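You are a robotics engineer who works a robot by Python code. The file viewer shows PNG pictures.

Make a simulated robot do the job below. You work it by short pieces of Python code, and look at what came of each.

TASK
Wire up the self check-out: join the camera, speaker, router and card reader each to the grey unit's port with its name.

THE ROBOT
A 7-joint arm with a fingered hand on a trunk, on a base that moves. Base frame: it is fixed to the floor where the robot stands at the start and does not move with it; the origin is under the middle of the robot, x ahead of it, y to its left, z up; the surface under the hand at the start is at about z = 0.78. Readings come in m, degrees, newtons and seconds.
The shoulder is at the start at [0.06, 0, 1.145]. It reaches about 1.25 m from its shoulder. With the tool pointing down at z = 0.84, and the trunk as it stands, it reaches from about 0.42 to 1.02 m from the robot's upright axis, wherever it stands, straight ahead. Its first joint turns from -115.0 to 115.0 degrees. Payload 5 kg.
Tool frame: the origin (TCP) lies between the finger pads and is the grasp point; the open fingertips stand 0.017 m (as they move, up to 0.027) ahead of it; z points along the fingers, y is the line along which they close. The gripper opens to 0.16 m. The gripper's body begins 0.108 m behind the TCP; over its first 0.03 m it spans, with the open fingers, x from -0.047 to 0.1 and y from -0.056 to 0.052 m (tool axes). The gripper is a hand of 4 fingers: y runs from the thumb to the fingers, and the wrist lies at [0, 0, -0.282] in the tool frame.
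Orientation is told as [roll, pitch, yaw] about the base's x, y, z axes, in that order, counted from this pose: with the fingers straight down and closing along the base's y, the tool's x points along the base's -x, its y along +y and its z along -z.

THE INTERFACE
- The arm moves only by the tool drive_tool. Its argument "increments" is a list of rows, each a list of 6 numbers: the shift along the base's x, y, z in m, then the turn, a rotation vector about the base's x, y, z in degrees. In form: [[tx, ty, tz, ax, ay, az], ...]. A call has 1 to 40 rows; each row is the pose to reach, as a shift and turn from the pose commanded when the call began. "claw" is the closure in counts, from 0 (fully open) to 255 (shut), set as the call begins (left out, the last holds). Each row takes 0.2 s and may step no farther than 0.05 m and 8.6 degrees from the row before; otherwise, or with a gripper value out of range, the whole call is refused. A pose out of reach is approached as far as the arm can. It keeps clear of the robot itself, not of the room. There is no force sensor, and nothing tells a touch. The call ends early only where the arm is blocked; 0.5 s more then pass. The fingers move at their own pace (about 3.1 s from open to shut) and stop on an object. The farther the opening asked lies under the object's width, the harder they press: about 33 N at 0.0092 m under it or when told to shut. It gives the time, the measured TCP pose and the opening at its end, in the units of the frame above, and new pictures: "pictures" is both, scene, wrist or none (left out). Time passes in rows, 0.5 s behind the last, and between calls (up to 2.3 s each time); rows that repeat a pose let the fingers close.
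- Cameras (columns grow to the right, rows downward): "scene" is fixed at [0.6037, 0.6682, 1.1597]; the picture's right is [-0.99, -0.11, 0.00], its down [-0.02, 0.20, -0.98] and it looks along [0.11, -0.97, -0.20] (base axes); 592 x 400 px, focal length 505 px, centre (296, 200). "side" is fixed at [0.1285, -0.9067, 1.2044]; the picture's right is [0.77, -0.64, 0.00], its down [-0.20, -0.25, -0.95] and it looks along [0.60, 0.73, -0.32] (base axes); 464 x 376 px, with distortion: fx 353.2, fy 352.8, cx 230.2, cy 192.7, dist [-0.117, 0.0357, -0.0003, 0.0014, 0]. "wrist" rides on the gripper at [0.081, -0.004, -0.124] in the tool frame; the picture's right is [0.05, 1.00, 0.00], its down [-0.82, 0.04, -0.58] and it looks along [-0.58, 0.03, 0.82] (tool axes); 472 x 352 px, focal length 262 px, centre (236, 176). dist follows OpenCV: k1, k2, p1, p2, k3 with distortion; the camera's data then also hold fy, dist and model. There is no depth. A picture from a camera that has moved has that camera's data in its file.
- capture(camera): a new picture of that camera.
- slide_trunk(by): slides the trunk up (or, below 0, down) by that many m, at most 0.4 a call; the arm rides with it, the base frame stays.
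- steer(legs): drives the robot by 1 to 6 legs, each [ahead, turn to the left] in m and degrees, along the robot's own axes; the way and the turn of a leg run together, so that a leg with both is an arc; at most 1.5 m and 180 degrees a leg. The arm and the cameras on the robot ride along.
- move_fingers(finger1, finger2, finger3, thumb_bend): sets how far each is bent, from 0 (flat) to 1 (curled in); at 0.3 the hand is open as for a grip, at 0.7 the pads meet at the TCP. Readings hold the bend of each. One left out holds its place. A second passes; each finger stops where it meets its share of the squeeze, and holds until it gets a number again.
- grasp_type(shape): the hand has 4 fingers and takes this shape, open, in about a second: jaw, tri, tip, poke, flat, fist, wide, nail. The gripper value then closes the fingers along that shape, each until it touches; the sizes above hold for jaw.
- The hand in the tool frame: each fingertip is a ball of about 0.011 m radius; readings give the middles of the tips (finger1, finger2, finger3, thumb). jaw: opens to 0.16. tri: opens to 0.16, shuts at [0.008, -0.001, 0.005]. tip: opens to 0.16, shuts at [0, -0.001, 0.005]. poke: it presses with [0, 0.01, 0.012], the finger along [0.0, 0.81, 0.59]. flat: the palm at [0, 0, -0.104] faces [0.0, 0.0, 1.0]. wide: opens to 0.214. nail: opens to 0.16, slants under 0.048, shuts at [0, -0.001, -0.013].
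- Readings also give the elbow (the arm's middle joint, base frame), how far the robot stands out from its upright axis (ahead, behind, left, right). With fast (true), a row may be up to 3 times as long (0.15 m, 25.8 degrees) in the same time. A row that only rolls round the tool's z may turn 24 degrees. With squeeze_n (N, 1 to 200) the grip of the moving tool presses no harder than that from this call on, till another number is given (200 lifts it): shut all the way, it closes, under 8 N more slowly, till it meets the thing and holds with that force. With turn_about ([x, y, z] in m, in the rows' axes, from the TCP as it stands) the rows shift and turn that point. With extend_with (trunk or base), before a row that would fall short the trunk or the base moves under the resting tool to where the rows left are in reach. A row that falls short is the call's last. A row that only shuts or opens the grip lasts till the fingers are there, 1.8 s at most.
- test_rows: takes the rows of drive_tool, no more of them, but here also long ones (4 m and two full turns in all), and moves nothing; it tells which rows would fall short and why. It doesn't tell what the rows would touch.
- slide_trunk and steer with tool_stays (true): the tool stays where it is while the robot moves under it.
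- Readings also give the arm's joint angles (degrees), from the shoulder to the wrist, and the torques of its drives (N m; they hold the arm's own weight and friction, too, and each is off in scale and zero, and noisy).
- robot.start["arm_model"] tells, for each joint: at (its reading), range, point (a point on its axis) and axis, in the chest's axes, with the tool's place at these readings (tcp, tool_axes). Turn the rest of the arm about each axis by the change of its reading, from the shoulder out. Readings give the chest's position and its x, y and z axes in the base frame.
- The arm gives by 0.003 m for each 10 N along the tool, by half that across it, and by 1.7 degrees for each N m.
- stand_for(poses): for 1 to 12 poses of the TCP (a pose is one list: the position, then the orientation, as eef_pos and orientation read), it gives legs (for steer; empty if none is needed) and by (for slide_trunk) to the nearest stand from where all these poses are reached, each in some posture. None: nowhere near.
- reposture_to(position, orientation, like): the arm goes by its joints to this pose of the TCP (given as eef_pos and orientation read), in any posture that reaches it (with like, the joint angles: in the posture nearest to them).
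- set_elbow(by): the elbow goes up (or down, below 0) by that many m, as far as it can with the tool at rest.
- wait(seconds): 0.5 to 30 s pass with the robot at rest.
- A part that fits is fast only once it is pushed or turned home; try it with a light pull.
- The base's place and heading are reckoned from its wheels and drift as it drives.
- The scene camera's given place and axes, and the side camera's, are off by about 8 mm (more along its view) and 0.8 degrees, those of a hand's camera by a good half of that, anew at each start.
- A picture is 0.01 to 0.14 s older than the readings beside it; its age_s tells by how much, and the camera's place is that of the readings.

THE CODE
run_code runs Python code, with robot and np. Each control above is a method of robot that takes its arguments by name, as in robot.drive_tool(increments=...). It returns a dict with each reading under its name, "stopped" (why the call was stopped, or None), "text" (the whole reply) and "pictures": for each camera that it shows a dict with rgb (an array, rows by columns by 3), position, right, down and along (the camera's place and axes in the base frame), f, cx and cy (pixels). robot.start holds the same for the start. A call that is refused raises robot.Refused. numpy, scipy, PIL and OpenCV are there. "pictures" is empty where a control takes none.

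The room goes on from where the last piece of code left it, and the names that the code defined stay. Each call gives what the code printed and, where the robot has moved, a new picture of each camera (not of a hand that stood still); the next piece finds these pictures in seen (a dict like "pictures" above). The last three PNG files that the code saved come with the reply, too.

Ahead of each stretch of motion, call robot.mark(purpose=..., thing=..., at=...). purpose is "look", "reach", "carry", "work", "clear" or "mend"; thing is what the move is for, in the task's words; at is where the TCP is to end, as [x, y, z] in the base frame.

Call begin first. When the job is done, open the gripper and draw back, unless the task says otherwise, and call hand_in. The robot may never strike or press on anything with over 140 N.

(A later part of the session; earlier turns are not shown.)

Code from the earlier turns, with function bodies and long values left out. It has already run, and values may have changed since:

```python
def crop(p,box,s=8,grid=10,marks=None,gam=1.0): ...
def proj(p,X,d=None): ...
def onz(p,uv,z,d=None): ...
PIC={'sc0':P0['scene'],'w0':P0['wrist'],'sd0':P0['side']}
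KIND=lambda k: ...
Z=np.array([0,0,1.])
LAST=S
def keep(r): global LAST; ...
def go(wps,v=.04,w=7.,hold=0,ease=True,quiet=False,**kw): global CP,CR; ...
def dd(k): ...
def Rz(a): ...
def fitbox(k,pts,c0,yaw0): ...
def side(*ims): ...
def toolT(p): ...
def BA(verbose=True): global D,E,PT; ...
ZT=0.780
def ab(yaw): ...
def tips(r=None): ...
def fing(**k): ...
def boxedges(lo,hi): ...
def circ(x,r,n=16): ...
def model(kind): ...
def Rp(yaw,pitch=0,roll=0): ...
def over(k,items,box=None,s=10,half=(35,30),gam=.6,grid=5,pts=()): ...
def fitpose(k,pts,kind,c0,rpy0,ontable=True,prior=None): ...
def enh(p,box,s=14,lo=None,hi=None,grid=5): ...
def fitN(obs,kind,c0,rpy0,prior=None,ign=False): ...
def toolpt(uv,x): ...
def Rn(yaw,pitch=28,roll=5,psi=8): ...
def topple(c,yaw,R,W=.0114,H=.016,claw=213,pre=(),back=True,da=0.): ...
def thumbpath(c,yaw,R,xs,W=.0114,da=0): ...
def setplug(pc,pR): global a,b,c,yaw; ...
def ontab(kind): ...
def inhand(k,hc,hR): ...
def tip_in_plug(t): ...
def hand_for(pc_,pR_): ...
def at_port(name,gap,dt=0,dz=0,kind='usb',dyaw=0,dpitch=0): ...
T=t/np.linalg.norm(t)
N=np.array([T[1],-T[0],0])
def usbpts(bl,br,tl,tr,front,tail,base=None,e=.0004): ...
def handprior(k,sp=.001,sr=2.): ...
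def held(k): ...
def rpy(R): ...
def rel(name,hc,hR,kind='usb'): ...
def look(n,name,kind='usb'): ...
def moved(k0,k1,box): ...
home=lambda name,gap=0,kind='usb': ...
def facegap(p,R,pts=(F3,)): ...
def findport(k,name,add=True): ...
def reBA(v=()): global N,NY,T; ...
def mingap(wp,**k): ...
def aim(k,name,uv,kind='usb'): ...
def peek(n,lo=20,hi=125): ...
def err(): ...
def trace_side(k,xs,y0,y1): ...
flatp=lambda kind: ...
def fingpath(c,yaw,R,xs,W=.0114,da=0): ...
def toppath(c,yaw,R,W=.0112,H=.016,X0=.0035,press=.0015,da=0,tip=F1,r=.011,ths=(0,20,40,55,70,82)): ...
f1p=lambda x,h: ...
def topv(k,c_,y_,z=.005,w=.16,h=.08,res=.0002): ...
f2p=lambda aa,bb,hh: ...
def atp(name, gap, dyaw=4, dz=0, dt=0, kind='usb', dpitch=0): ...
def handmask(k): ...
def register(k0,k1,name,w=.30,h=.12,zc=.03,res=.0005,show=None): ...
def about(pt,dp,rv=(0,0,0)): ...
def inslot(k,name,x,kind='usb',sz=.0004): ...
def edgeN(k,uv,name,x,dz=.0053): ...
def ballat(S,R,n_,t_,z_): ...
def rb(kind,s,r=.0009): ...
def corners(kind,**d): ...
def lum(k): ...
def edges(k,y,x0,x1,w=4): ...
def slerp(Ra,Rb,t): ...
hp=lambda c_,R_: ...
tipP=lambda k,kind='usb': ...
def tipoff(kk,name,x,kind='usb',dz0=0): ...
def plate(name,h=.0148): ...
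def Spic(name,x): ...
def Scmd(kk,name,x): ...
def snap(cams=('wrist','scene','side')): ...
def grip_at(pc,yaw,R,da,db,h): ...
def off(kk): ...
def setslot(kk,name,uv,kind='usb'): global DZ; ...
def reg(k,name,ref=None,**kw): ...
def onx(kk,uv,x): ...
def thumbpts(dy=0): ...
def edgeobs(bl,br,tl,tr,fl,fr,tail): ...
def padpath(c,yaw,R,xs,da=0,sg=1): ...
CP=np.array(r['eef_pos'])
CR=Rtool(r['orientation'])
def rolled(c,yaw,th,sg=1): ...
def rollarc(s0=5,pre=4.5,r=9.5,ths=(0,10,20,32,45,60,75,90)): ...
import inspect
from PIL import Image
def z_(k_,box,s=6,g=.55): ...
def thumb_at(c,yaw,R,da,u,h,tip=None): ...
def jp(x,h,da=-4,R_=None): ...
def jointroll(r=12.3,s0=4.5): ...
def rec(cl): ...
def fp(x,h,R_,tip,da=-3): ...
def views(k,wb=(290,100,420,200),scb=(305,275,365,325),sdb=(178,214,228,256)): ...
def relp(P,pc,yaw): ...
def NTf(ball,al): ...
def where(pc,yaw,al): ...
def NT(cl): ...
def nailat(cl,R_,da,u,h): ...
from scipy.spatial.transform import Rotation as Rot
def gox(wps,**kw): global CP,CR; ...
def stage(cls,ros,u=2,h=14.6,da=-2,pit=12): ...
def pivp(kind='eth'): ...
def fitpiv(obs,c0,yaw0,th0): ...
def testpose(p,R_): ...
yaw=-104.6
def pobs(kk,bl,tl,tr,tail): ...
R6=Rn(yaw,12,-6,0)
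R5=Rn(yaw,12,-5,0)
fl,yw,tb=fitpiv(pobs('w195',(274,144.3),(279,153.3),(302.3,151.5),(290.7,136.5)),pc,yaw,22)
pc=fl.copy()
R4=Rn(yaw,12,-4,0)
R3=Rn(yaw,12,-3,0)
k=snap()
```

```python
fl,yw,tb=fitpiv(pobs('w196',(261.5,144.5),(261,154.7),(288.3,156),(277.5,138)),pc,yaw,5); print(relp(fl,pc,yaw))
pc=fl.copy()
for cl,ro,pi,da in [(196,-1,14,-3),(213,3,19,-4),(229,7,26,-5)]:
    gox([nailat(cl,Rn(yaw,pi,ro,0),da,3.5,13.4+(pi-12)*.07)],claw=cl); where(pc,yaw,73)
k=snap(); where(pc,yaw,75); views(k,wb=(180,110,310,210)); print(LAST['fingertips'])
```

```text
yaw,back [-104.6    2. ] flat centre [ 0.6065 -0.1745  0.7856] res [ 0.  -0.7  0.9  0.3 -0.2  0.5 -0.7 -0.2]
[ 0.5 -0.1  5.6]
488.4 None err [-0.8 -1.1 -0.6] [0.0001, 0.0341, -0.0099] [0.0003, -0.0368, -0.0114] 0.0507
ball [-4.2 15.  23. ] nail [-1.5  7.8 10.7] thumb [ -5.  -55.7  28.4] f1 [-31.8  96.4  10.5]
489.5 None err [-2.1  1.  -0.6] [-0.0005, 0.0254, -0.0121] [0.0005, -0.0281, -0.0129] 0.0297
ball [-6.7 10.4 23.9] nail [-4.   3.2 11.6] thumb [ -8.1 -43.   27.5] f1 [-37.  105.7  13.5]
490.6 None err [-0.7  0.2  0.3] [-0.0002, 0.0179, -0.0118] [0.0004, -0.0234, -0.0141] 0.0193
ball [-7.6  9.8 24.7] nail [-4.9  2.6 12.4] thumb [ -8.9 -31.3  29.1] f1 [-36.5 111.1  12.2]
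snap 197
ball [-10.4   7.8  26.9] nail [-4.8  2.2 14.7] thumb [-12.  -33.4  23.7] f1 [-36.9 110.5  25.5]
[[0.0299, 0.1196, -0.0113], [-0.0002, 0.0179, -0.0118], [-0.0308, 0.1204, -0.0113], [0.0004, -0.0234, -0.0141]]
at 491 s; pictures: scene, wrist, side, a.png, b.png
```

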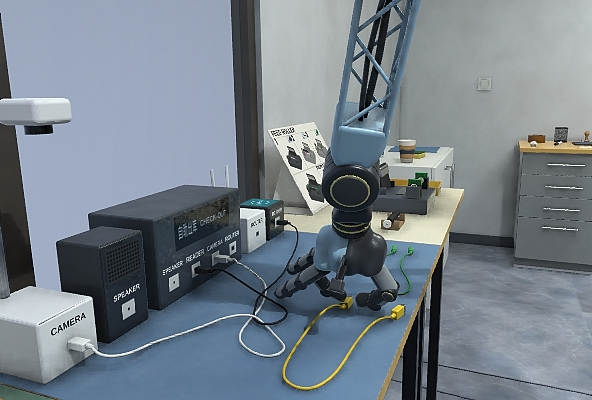

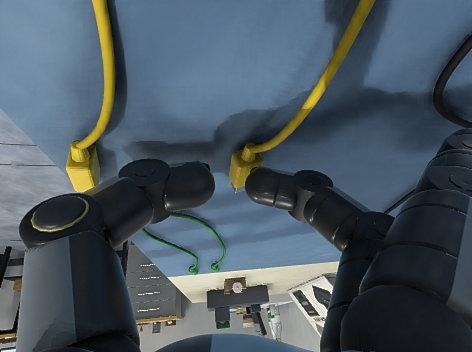

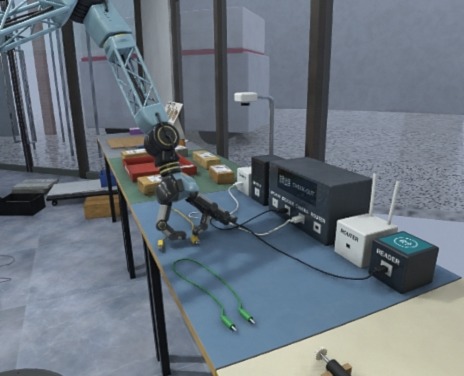

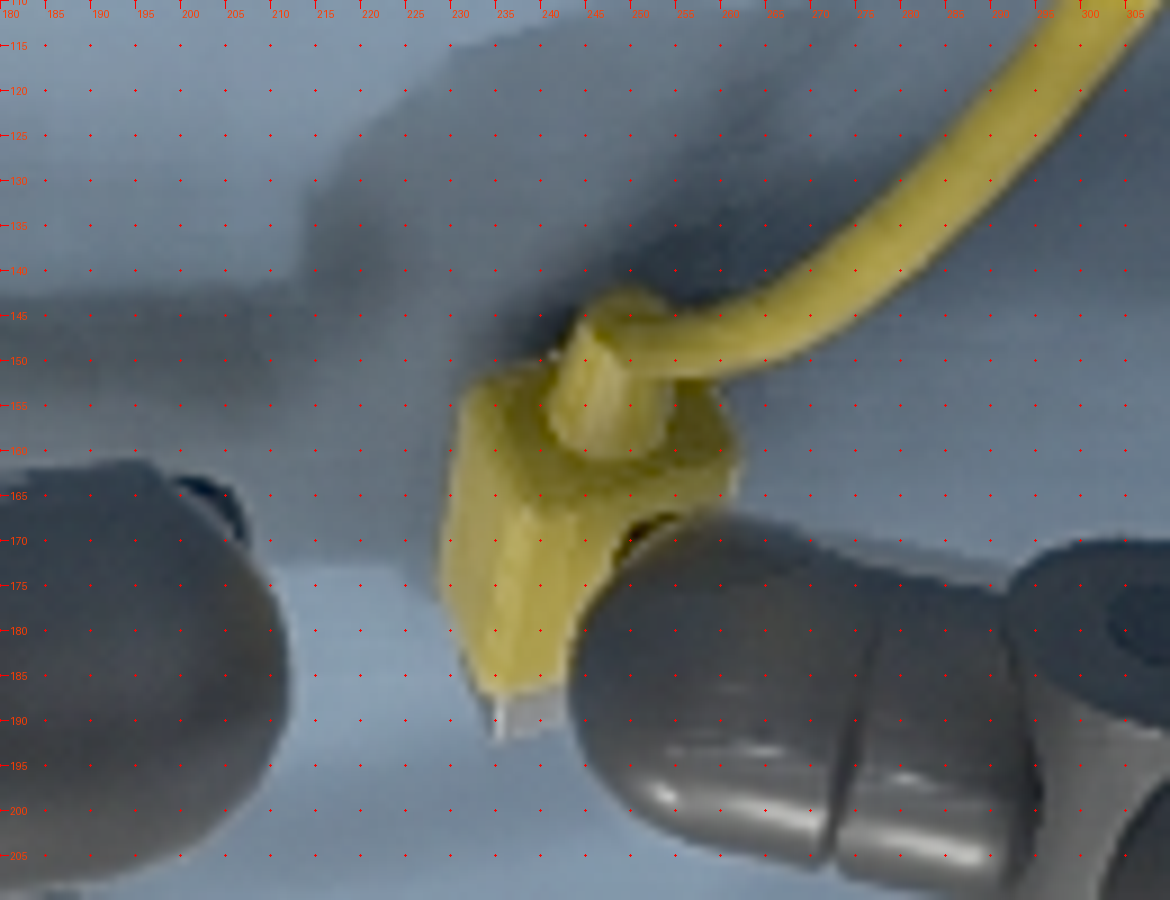

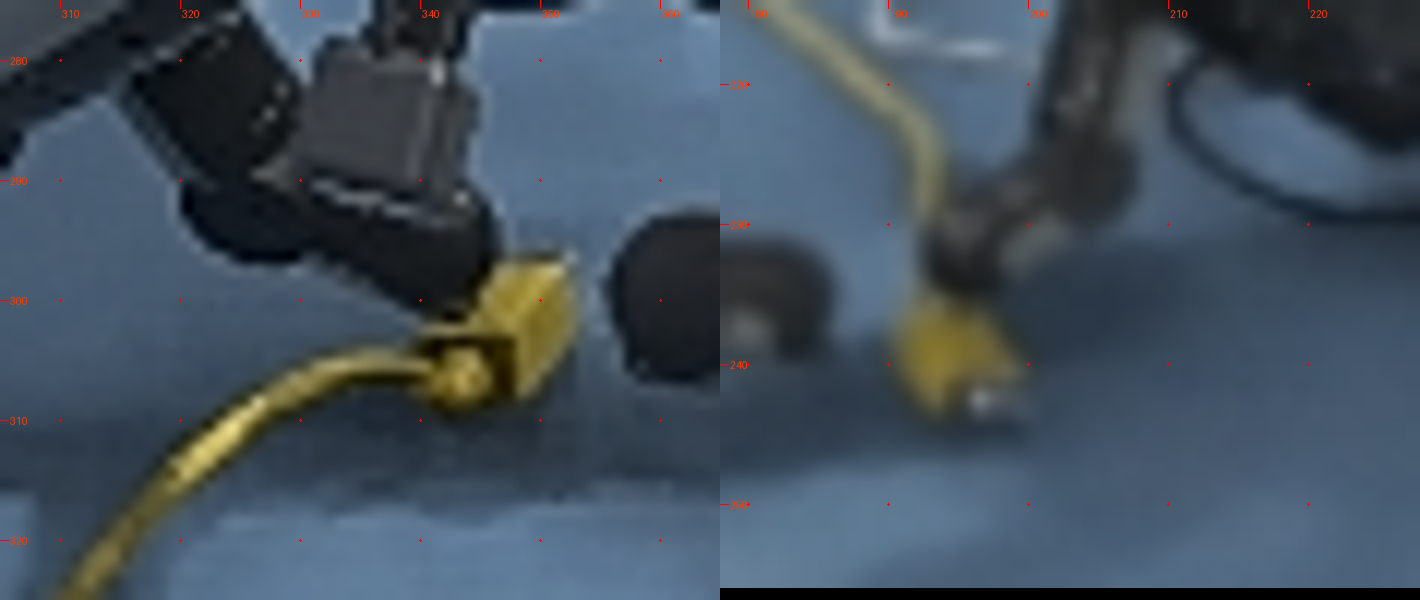

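```python
fl,yw,tb=fitpiv(pobs('w197',(232,153),(238,165.8),(262.3,159.5),(249.7,145.8)),pc,yaw,20); print(relp(fl,pc,yaw))
pc=fl.copy(); yaw=yw if abs(yw-yaw)<4 else yaw; a,b=ab(yaw)
R=Rn(yaw,32,8,.5)
def where(pc,yaw,al):
    Rt=ori2R(LAST['orientation']); pt=np.array(LAST['eef_pos']); f=np.array(LAST['fingertips'])
    print('ball',relp(pt+Rt@f[1],pc,yaw),'nail',relp(pt+Rt@NTf(f[1],al),pc,yaw),'thumb',relp(pt+Rt@f[3],pc,yaw),'f1',relp(pt+Rt@f[0],pc,yaw))
ori2R=lambda o: Rot.from_euler('xyz',o,degrees=True).as_matrix()@Rn(0,0,0,0)
print(np.abs(ori2R(LAST['orientation'])-toolT(PIC['w197'])[0]).max())
wps=[nailat(229,Rn(yaw,29,7.5,0),-5.5,4,12.2),nailat(229,R,-6,8,11.8),nailat(229,R,-6,10.6,11.0),nailat(229,R,-6,10.8,8.0)]
go(wps,v=.003,w=3,hold=1)
k=snap(); where(pc,yaw,75); views(k,wb=(170,110,300,210)); print(LAST['fingertips'])
```

```text
yaw,back [-108.7   16.7] flat centre [ 0.6058 -0.1759  0.7856] res [-0.2 -1.   0.3  0.6  0.2 -0.1 -0.2  0.5]
[ 1.5 -0.3  5.6]
0.0013055085459324767
{'t': 493.1, 'stopped': None, 'eef_pos': [0.6051, -0.1703, 0.7905], 'orientation': [9.3, -31.7, -109.5], 'gripper_width': 0.0158, 'bend': [0.05, 0.73, 0.02, 0.57], 'fingertips': [[0.0303, 0.1182, -0.0102], [0.0004, 0.0158, -0.0131], [-0.0299, 0.1231, -0.0133], [0.0005, -0.0214, -0.0135]], 'joint angles': [-29.6, 66.9, -36.7, 114.6, 6.8, 11.7, 20.8], 'joint torques': [-0.1, -36.69, -12.34, -5.36, 0.12, -1.26, -0.46]}
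rows 7 err mm [-1.6 -0.7  3.3] deg [-0.01  0.1  -0.49]
snap 198
ball [-12.6  12.   23.5] nail [-5.8  6.7 11.8] thumb [-12.8 -24.8  18.6] f1 [-36.4 116.   19.4]
[[0.0303, 0.1182, -0.0102], [0.0004, 0.0158, -0.0131], [-0.0299, 0.1231, -0.0133], [0.0005, -0.0214, -0.0135]]
at 493 s; pictures: scene, wrist, side, a.png, b.png
```

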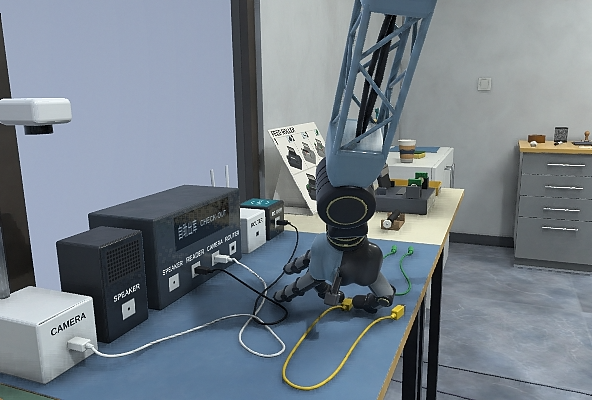

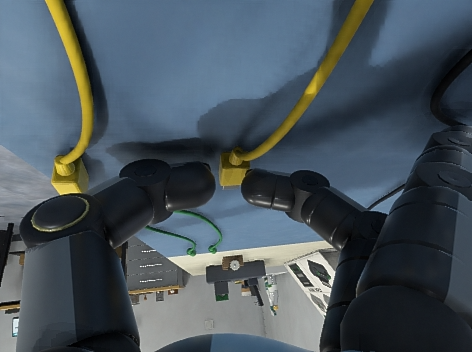

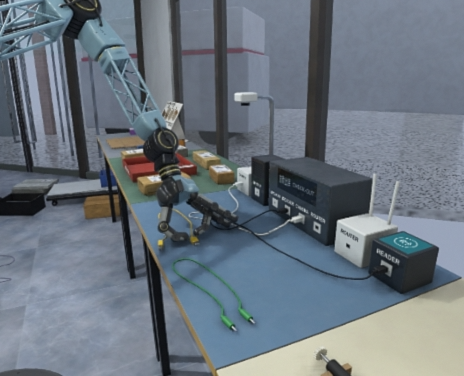

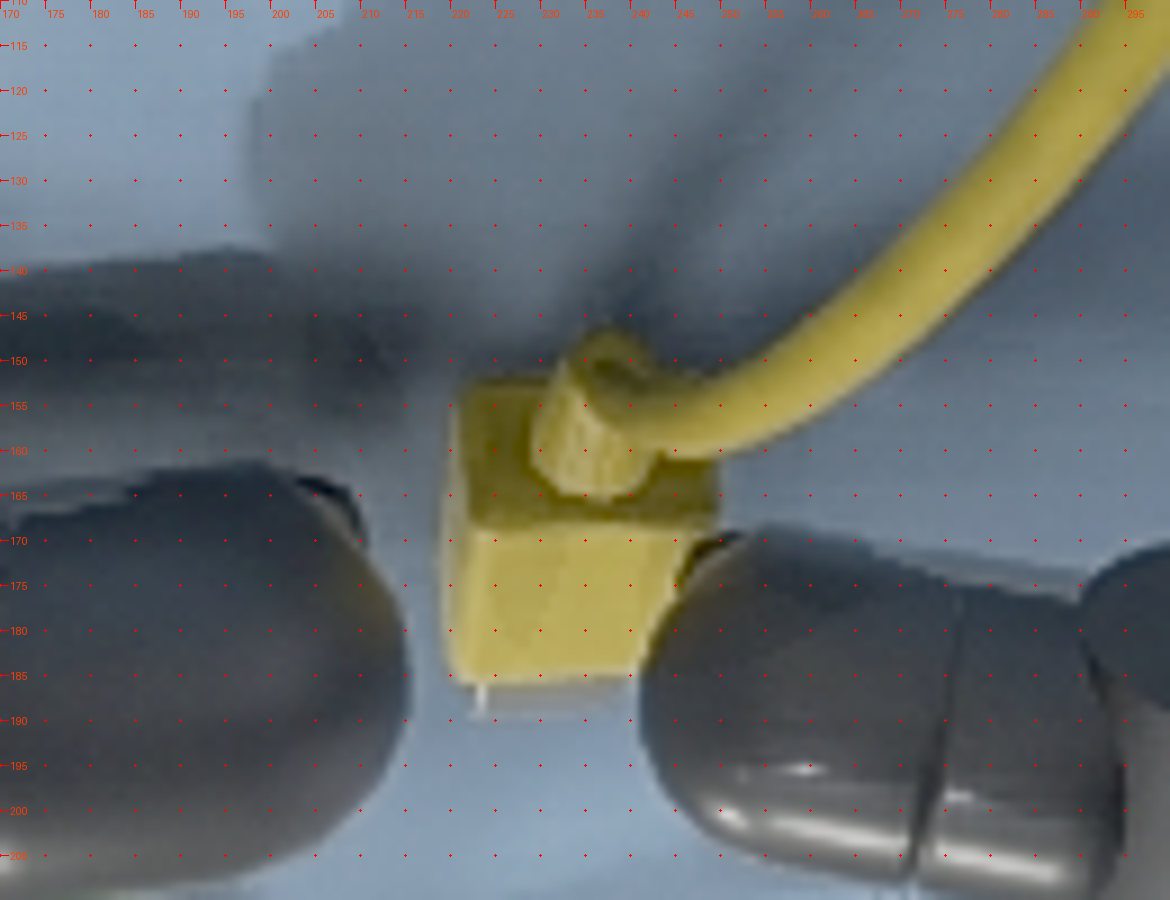

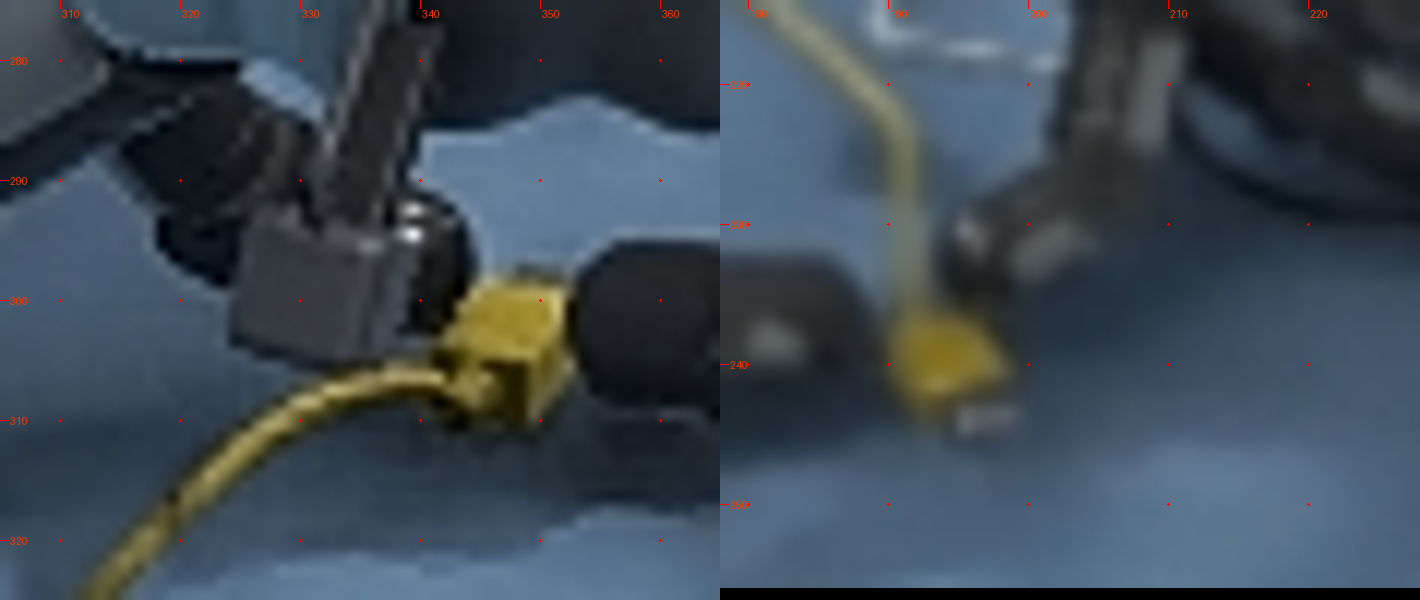

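```python
R=Rn(yaw,32,6,.5)
go([nailat(229,R,-6.5,11.2,9.8)],v=.003,w=3,hold=1)
k=snap(); where(pc,yaw,75); views(k,wb=(170,110,300,210)); print(LAST['fingertips'])
```

```text
{'t': 494.1, 'stopped': None, 'eef_pos': [0.6076, -0.1684, 0.7896], 'orientation': [6.9, -32.2, -107.8], 'gripper_width': 0.0187, 'bend': [0.05, 0.7, 0.02, 0.57], 'fingertips': [[0.0303, 0.1182, -0.0102], [0.0004, 0.0212, -0.0104], [-0.0299, 0.1231, -0.0133], [0.0005, -0.0214, -0.0135]], 'joint angles': [-28.9, 66.8, -36.3, 113.3, 6.0, 14.3, 19.8], 'joint torques': [0.53, -39.81, -17.14, -4.86, -0.2, -0.24, -0.43]}
rows 2 err mm [0.4 0.8 0.2] deg [-0.33  0.25 -0.05]
snap 199
ball [-13.8  20.   20.3] nail [-6.9 14.2  8.9] thumb [-15.2 -22.7  18.5] f1 [-39.8 117.9  14. ]
[[0.0303, 0.1182, -0.0102], [0.0004, 0.0212, -0.0104], [-0.0299, 0.1231, -0.0133], [0.0005, -0.0214, -0.0135]]
at 494 s; pictures: scene, wrist, side, a.png, b.png
```

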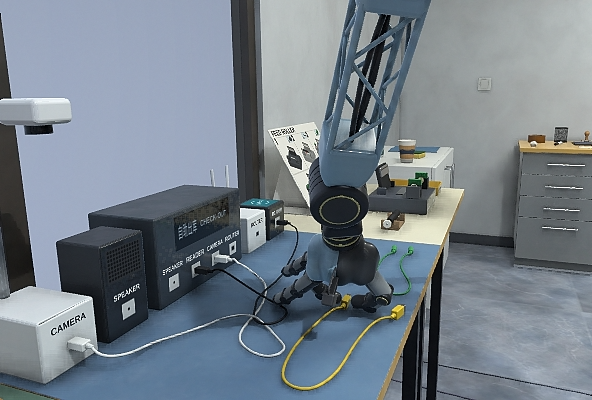

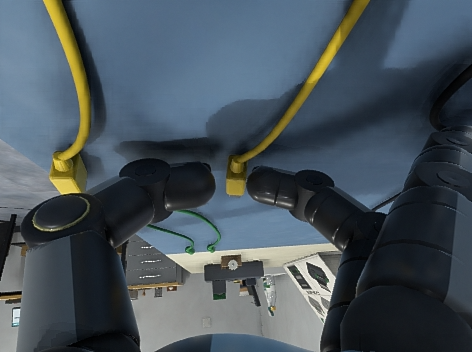

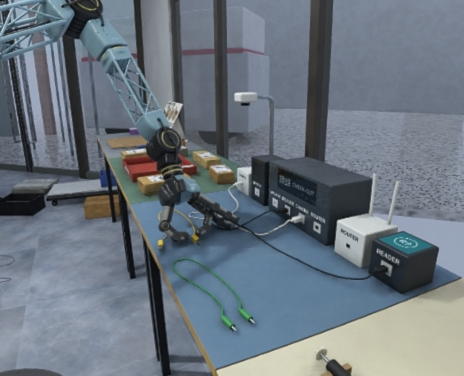

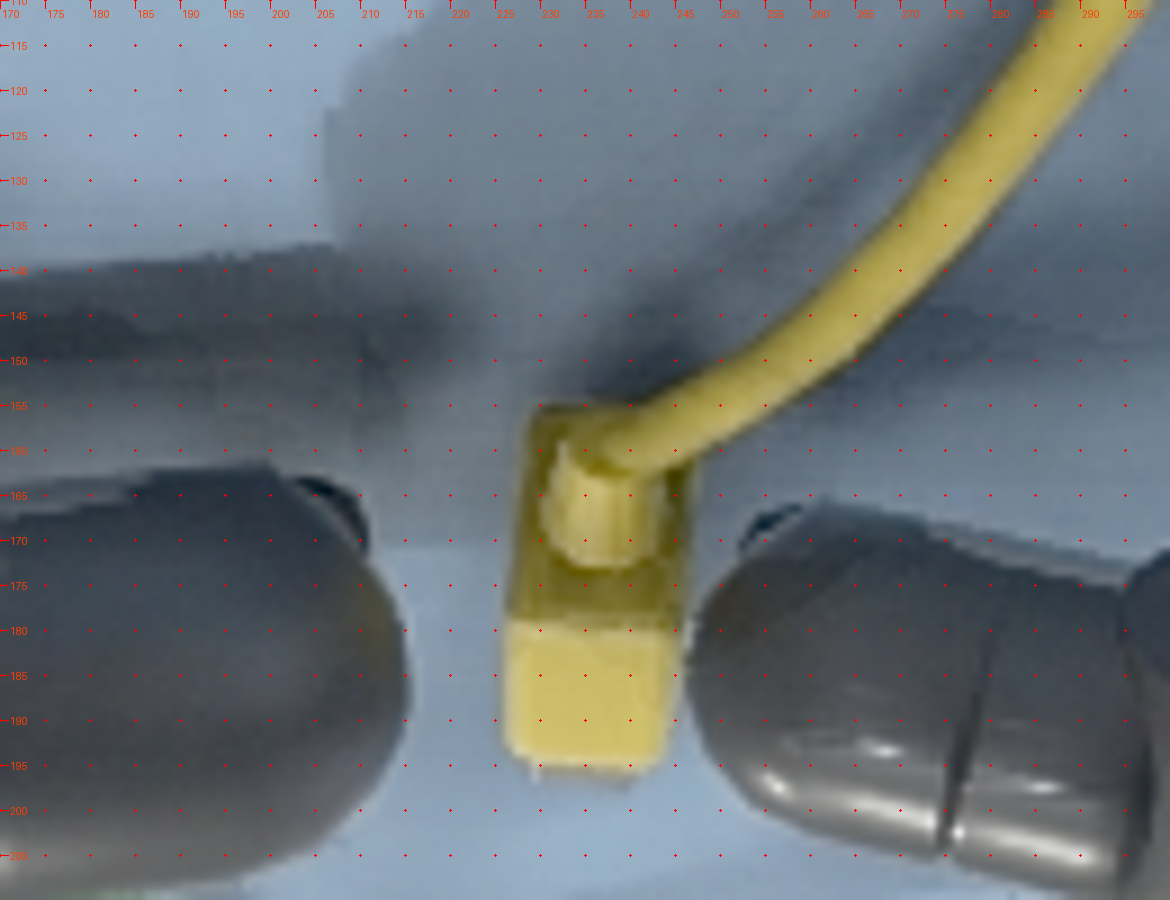

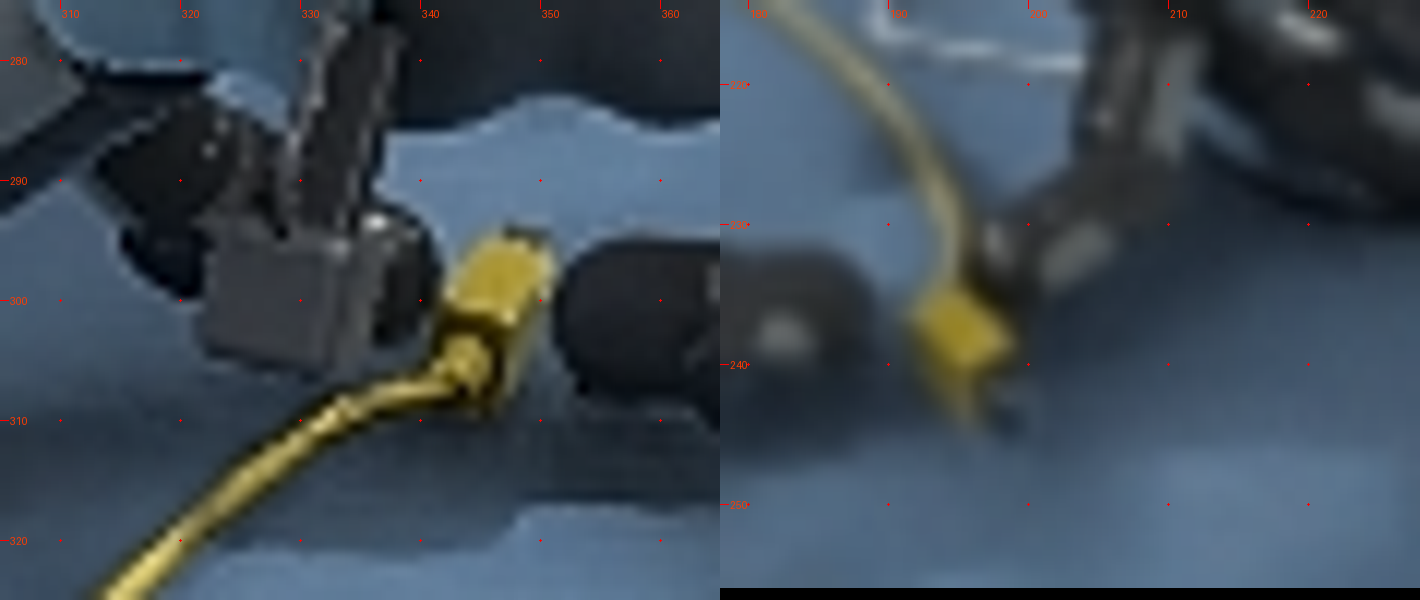

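```python
sh=Image.new('RGB',(1500,1400))
sh.paste(crop(PIC['w189'],(165,85,225,175),s=8,grid=5,gam=.7),(0,0))
sh.paste(crop(PIC['w185'],(200,110,260,200),s=8,grid=5,gam=.7),(500,0))
sh.paste(crop(PIC['w184'],(160,55,220,145),s=8,grid=5,gam=.7),(1000,0))
sh.paste(crop(PIC['w199'],(35,130,105,205),s=9,grid=5,gam=.7),(0,725))
sh.paste(crop(PIC['sc199'],(378,292,428,337),s=15,grid=5,gam=.7),(700,725))
sh.save('a.png')
```

```text
at 494 s; pictures: a.png
```

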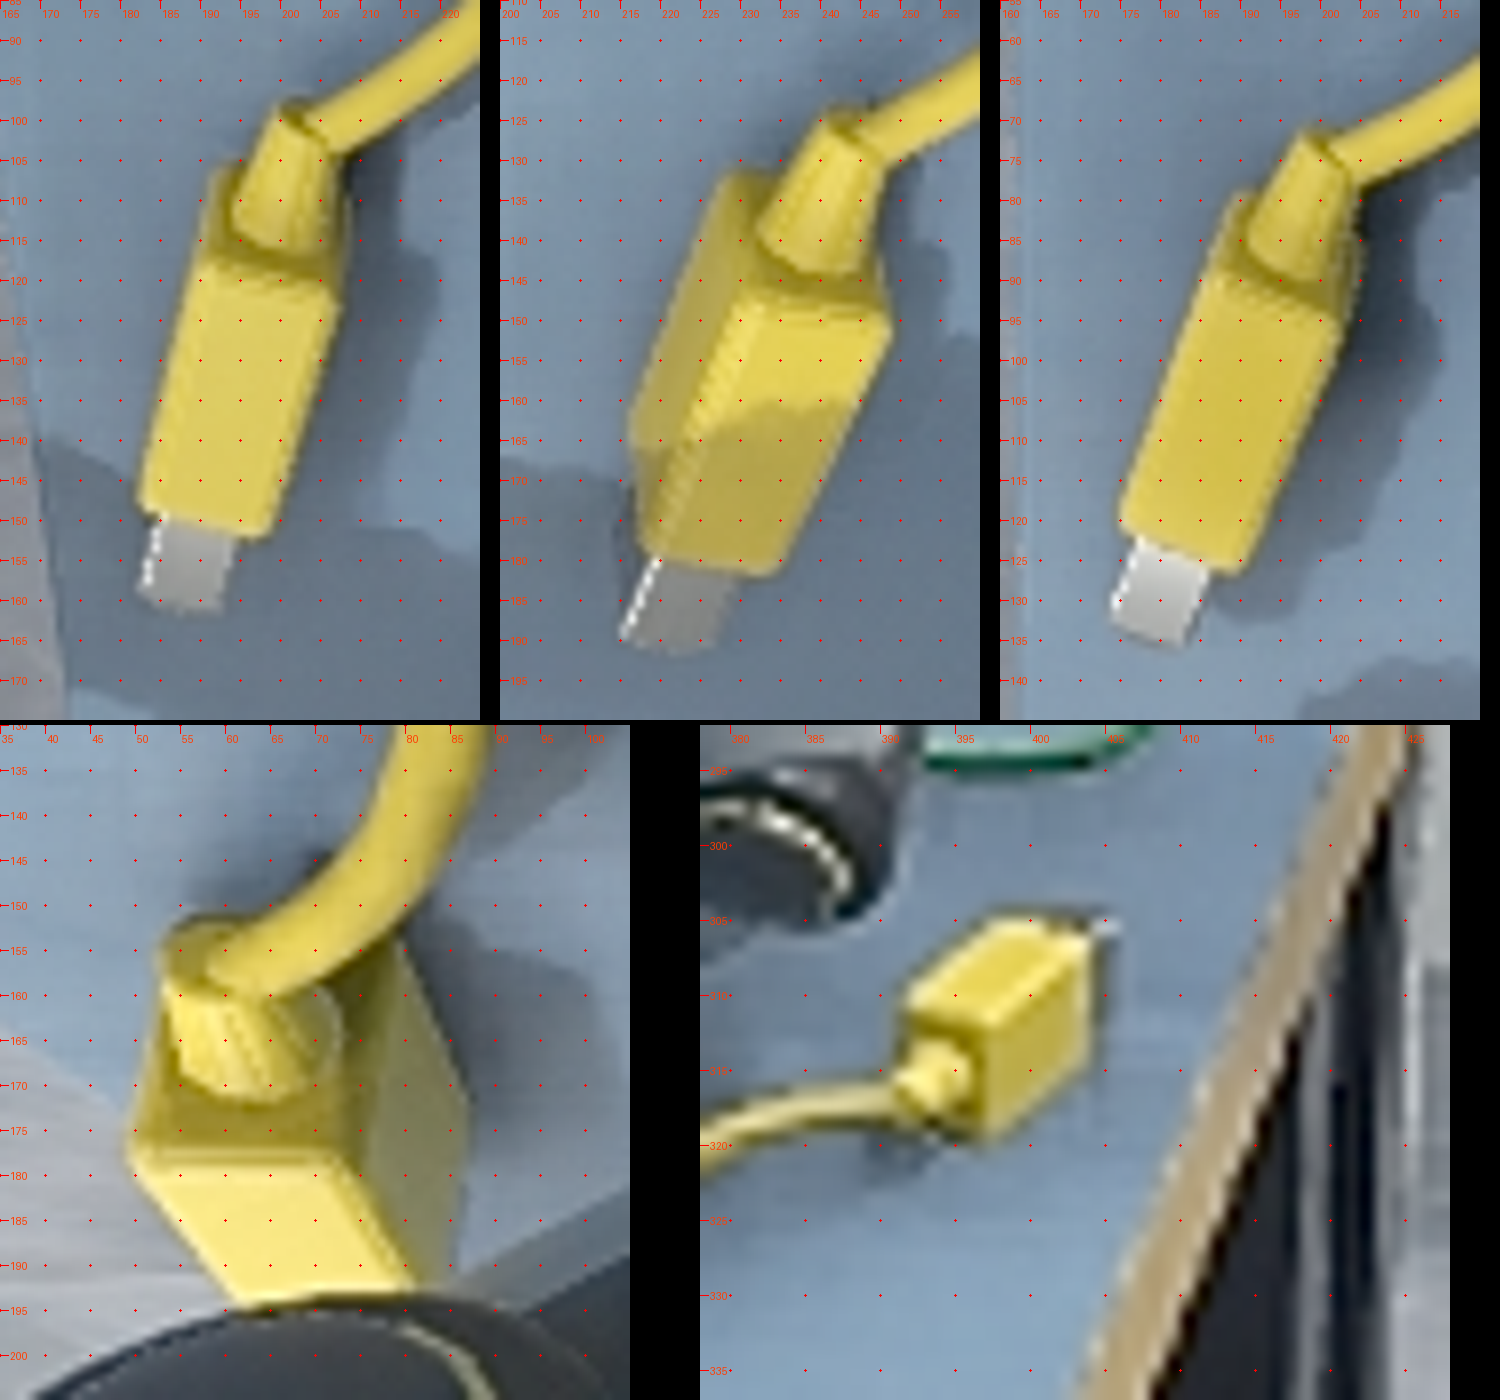

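```python
NN=(None,None)
obs={'w189':edgeobs((192,105.8),NN,(189.8,118.7),(207.7,122),(182,149),(198.5,152.6),(202.3,101)),
     'w185':edgeobs((228,131.5),NN,(230,147.7),(249,149.7),(217.8,179.7),(235,182),(243.5,126.3)),
     'w184':edgeobs((189.7,78.5),NN,(185.7,89),(202.8,94.7),(174.3,122),(189.7,126.8),(199.8,74.7)),
     'w199':edgeobs(NN,(78.5,153),(48.5,177.5),(73,178.5),NN,NN,(60,155.5))}
r2y=fitN(obs,'eth',np.array([.524,-.145,.788]),[-122,0,90])
Y2c,Y2R=r2y
# table edge
def edgepts(kk,rows):
    im=PIC[kk]['rgb'].astype(float); out=[]
    for v in rows:
        d=(im[v-1:v+2,:,2]-im[v-1:v+2,:,0]).mean(0)
        # predicted column
        Ps=[np.array([.502,-.128,ZT])+T*s for s in np.linspace(-.5,.15,200)]
        q=np.array([np.ravel(proj(PIC[kk],P,dd(kk)))[:2] for P in Ps]); u0=int(q[np.argmin(abs(q[:,1]-v)),0])
        seg=d[u0-8:u0+9]; g=np.diff(seg); i=np.argmax(g); w=np.clip(g[max(i-1,0):i+2],0,None); u=u0-8+(np.arange(max(i-1,0),max(i-1,0)+len(w))@w)/w.sum()+1
        P=onz(PIC[kk],(u,v+.5),ZT) ; out.append(P)
    return np.array(out)
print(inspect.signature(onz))
for kk in ['w184','w189','w185','w190','w192']:
    P=edgepts(kk,[100,120,140,160,200,240]); d=P-np.array([.502,-.128,ZT])
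    print(kk,(d@T*1000).round(0),(d@N*1000).round(1))
d=Y2c-np.array([.502,-.128,ZT]); print('y2',d@T*1000,d@N*1000)
```

```text
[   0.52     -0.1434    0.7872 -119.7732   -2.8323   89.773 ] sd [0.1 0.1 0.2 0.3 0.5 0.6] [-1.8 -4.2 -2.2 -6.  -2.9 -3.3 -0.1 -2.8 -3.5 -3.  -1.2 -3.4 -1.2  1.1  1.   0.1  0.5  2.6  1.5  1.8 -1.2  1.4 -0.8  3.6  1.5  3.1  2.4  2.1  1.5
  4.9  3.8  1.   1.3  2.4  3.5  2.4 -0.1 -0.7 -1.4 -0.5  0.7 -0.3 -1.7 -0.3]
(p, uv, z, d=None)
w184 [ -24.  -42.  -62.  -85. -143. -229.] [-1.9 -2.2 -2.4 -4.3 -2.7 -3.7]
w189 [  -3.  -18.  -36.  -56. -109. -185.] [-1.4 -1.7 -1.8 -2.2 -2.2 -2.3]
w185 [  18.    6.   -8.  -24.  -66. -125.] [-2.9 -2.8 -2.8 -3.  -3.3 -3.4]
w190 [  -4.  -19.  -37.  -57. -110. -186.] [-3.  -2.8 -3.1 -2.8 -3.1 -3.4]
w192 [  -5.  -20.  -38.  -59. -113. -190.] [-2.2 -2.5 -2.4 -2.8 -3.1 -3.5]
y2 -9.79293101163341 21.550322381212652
at 494 s; pictures: none, as the robot has not moved
```

```python
E0=np.array([.502,-.128,ZT])
c=Y2c.copy(); yaw=-119.8; a,b=ab(yaw); R=Rn(yaw,25,8,.5)
ph=grip_at(c,yaw,R,-7,-1,40)
robot.mark(purpose='reach',thing='yellow router cable plug',at=[float(x) for x in grip_at(c,yaw,R,-7,-1,24.3)])
go([(CP+Z*.02,CR),(CP+Z*.03-b*.03,slerp(CR,R,.4)),(ph+Z*.006+b*.015,slerp(CR,R,.9)),(ph,R)],v=[.012,.025,.025,.012],w=5,claw=212,squeeze_n=8,hold=1)
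k=snap(); views(k,wb=(170,90,300,200),scb=(370,280,430,330),sdb=(140,220,190,262))
```

```text
Traceback (most recent call last):
  File "code291", line 4, in <module>
    robot.mark(purpose='reach',thing='yellow router cable plug',at=[float(x) for x in grip_at(c,yaw,R,-7,-1,24.3)])
                                                                    ~~~~~^^^
TypeError: only length-1 arrays can be converted to Python scalars
at 494 s; pictures: none, as the robot has not moved
```

```python
ph=grip_at(c,yaw,R,-7,-1,40)[0]
robot.mark(purpose='reach',thing='yellow router cable plug',at=[float(x) for x in grip_at(c,yaw,R,-7,-1,24.3)[0]])
go([(CP+Z*.02,CR),(CP+Z*.03-b*.03,slerp(CR,R,.4)),(ph+Z*.006+b*.015,slerp(CR,R,.9)),(ph,R)],v=[.012,.025,.025,.012],w=5,claw=212,squeeze_n=8,hold=1)
k=snap(); views(k,wb=(170,90,300,200),scb=(370,280,430,330),sdb=(140,220,190,262))
```

```text
{'t': 496.6, 'stopped': None, 'eef_pos': [0.5219, -0.1433, 0.8073], 'orientation': [8.8, -24.7, -123.0], 'gripper_width': 0.0273, 'bend': [0.02, 0.69, 0.02, 0.53], 'fingertips': [[0.0303, 0.1221, -0.0128], [-0.0006, 0.0242, -0.0118], [-0.0299, 0.1231, -0.0133], [0.0, -0.0256, -0.0139]], 'joint angles': [-26.3, 58.9, -32.0, 124.6, 12.9, 10.2, 24.5], 'joint torques': [1.63, -38.28, -14.41, -3.39, -0.19, -0.43, -0.44]}
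rows 9 err mm [-0.4  0.  -0.5] deg [ 0.04 -0.01  0.01]
snap 200
at 497 s; pictures: scene, wrist, side, a.png, b.png
```

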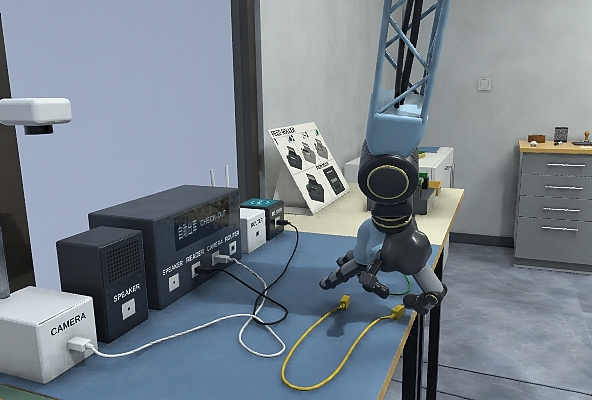

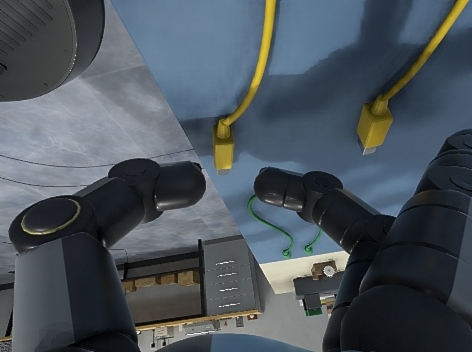

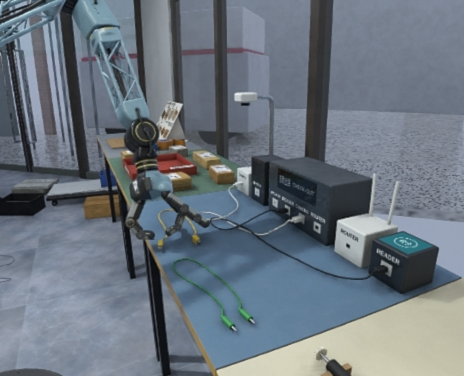

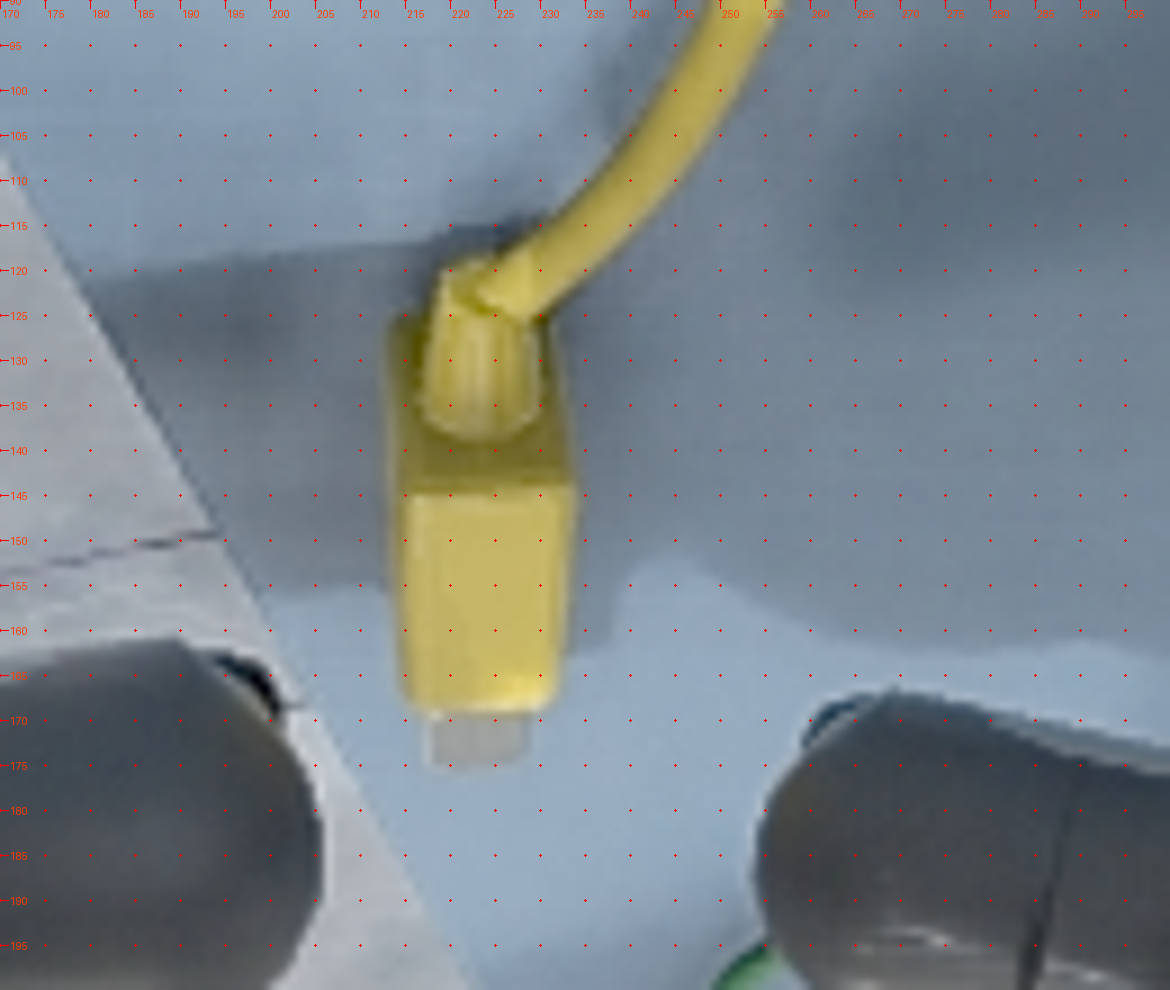

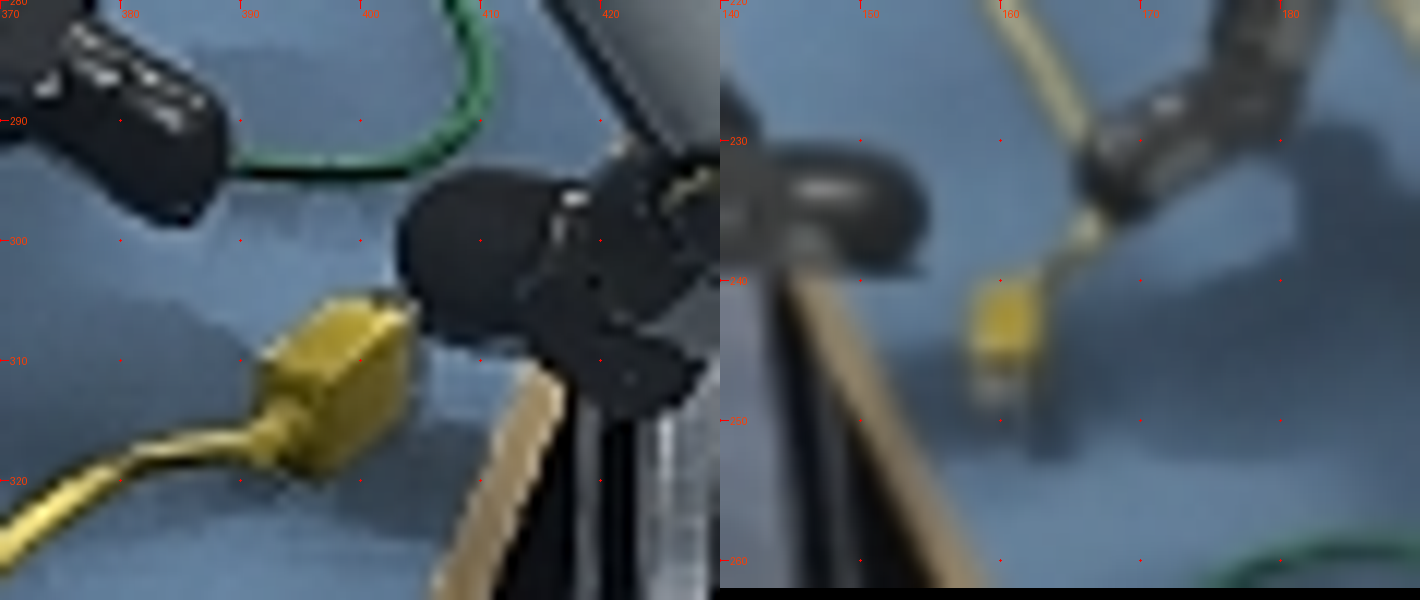

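```python
obs={'w200':edgeobs((213.2,125.2),(231,124.3),(214.3,144.5),(234,143.7),(215.3,169),(231.5,168.7),(224,121.5))}
Y2c,Y2R=fitN(obs,'eth',Y2c,[-120,0,90],flatp('eth'))
def edgeN2(kk,pts,z=ZT):
    P=np.array([onz(PIC[kk],uv,z,dd(kk)) for uv in pts]); d=P-E0; print('T',(d@T*1000).round(0),'N',(d@N*1000).round(1)); return d
d=edgeN2('w200',[(170,106.5),(183,130),(194.5,149.5),(210.5,178),(222.5,199.5)])
d=Y2c-E0; print('y2',d@T*1000,d@N*1000, dd('w200'))
pe=E0+T*(-.012)+N*(-.003)+Z*.008
for pi,ro in [(25,96),(25,88),(30,96)]:
    testpose(pe-N*.002,Rn(-98,pi,ro,0))
```

```text
[   0.5218   -0.1428    0.7886 -120.3856   -2.035    90.5885] sd [0.2 0.4 0.3 0.6 0.6 0.7] [-0.3 -1.   0.6 -0.5  0.9 -0.5  0.  -0.6  0.4  0.4 -0.9 -0.7 -0.8  2.5  0.3  1.8 -0.5]
T [  26.    6.  -16.  -58. -104.] N [2.2 2.  2.3 2.1 1.9]
y2 -8.708004066876988 23.15935056017275 [ 0.0044 -0.0024 -0.01    0.0099  0.0018 -0.0004]
every row is in reach
fingertips at the last pose, as now bent (base frame): [[0.486, -0.105, 0.91], [0.481, -0.132, 0.81], [0.454, -0.155, 0.908], [0.484, -0.132, 0.761]]
every row is in reach
fingertips at the last pose, as now bent (base frame): [[0.503, -0.107, 0.911], [0.484, -0.132, 0.812], [0.471, -0.158, 0.912], [0.481, -0.131, 0.762]]
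every row is in reach
fingertips at the last pose, as now bent (base frame): [[0.489, -0.106, 0.91], [0.481, -0.131, 0.811], [0.452, -0.153, 0.907], [0.485, -0.131, 0.761]]
at 497 s; pictures: scene, wrist, side
```

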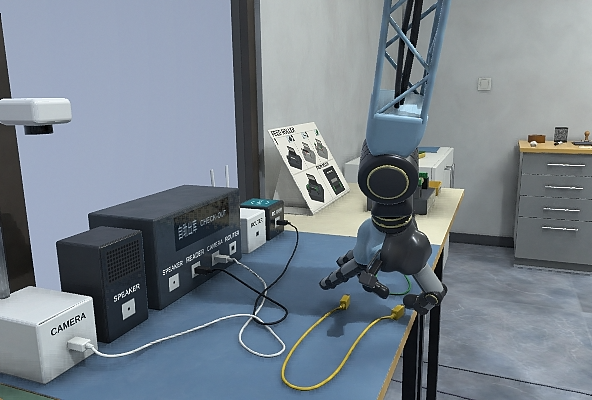

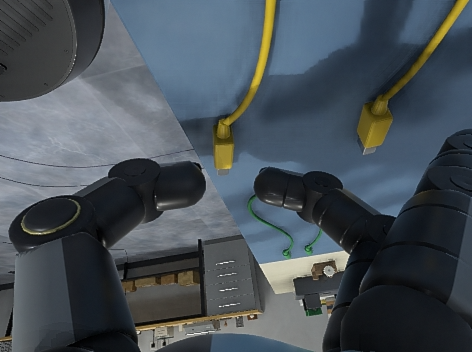

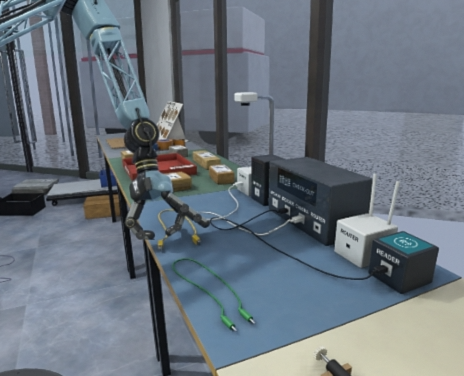

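```python
c=Y2c.copy(); yaw=-120.4; a,b=ab(yaw); R=Rn(yaw,25,8,.5)
go([grip_at(c,yaw,R,-8,-1,24.0)],v=.008,claw=232,squeeze_n=8,quiet=True)
go([(CP,CR)],claw=255,squeeze_n=8,hold=1)
k=snap(['wrist'])
c2=E0+T*(-.012)+N*(-.0025); c2[2]=c[2]; yaw2=-121.; R2=Rn(yaw2,25,8,.5)
robot.mark(purpose='carry',thing='yellow router cable plug (to the table edge, to regrip it)',at=[float(x) for x in grip_at(c2,yaw2,R2,-8,-1,24.5)[0]])
go([grip_at(c2,yaw2,R2,-8,-1,24.8)],v=.007,hold=1)
k=snap(); views(k,wb=(170,110,300,210),scb=(385,280,445,330),sdb=(130,220,180,262))
```

```text
{'t': 499.3, 'stopped': None, 'eef_pos': [0.5233, -0.142, 0.7917], 'orientation': [8.7, -24.7, -123.4], 'gripper_width': 0.0054, 'bend': [0.11, 0.74, 0.14, 0.59], 'fingertips': [[0.03, 0.1134, -0.0054], [0.0005, 0.0119, -0.0119], [-0.0303, 0.1111, -0.0042], [0.0002, -0.0156, -0.0146]], 'joint angles': [-25.8, 60.7, -31.1, 123.4, 13.5, 10.0, 25.1], 'joint torques': [0.93, -38.67, -14.76, -3.45, -0.08, -0.41, -0.52]}
rows 2 err mm [-1.4 -0.1 -0.1] deg [0.09 0.06 0.17]
snap 201
{'t': 501.2, 'stopped': None, 'eef_pos': [0.4984, -0.1387, 0.7937], 'orientation': [8.9, -24.9, -124.1], 'gripper_width': 0.0045, 'bend': [0.18, 0.74, 0.19, 0.6], 'fingertips': [[0.0302, 0.1055, -0.0002], [0.0005, 0.0119, -0.0119], [-0.0302, 0.105, -0.001], [0.0002, -0.0156, -0.0146]], 'joint angles': [-26.2, 60.1, -30.5, 126.7, 14.1, 7.4, 25.5], 'joint torques': [0.65, -36.48, -13.99, -2.62, -0.25, -0.26, -0.56]}
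rows 7 err mm [-0.7 -0.7  1.1] deg [-0.18  0.03  0.15]
snap 202
at 501 s; pictures: scene, wrist, side, a.png, b.png
```

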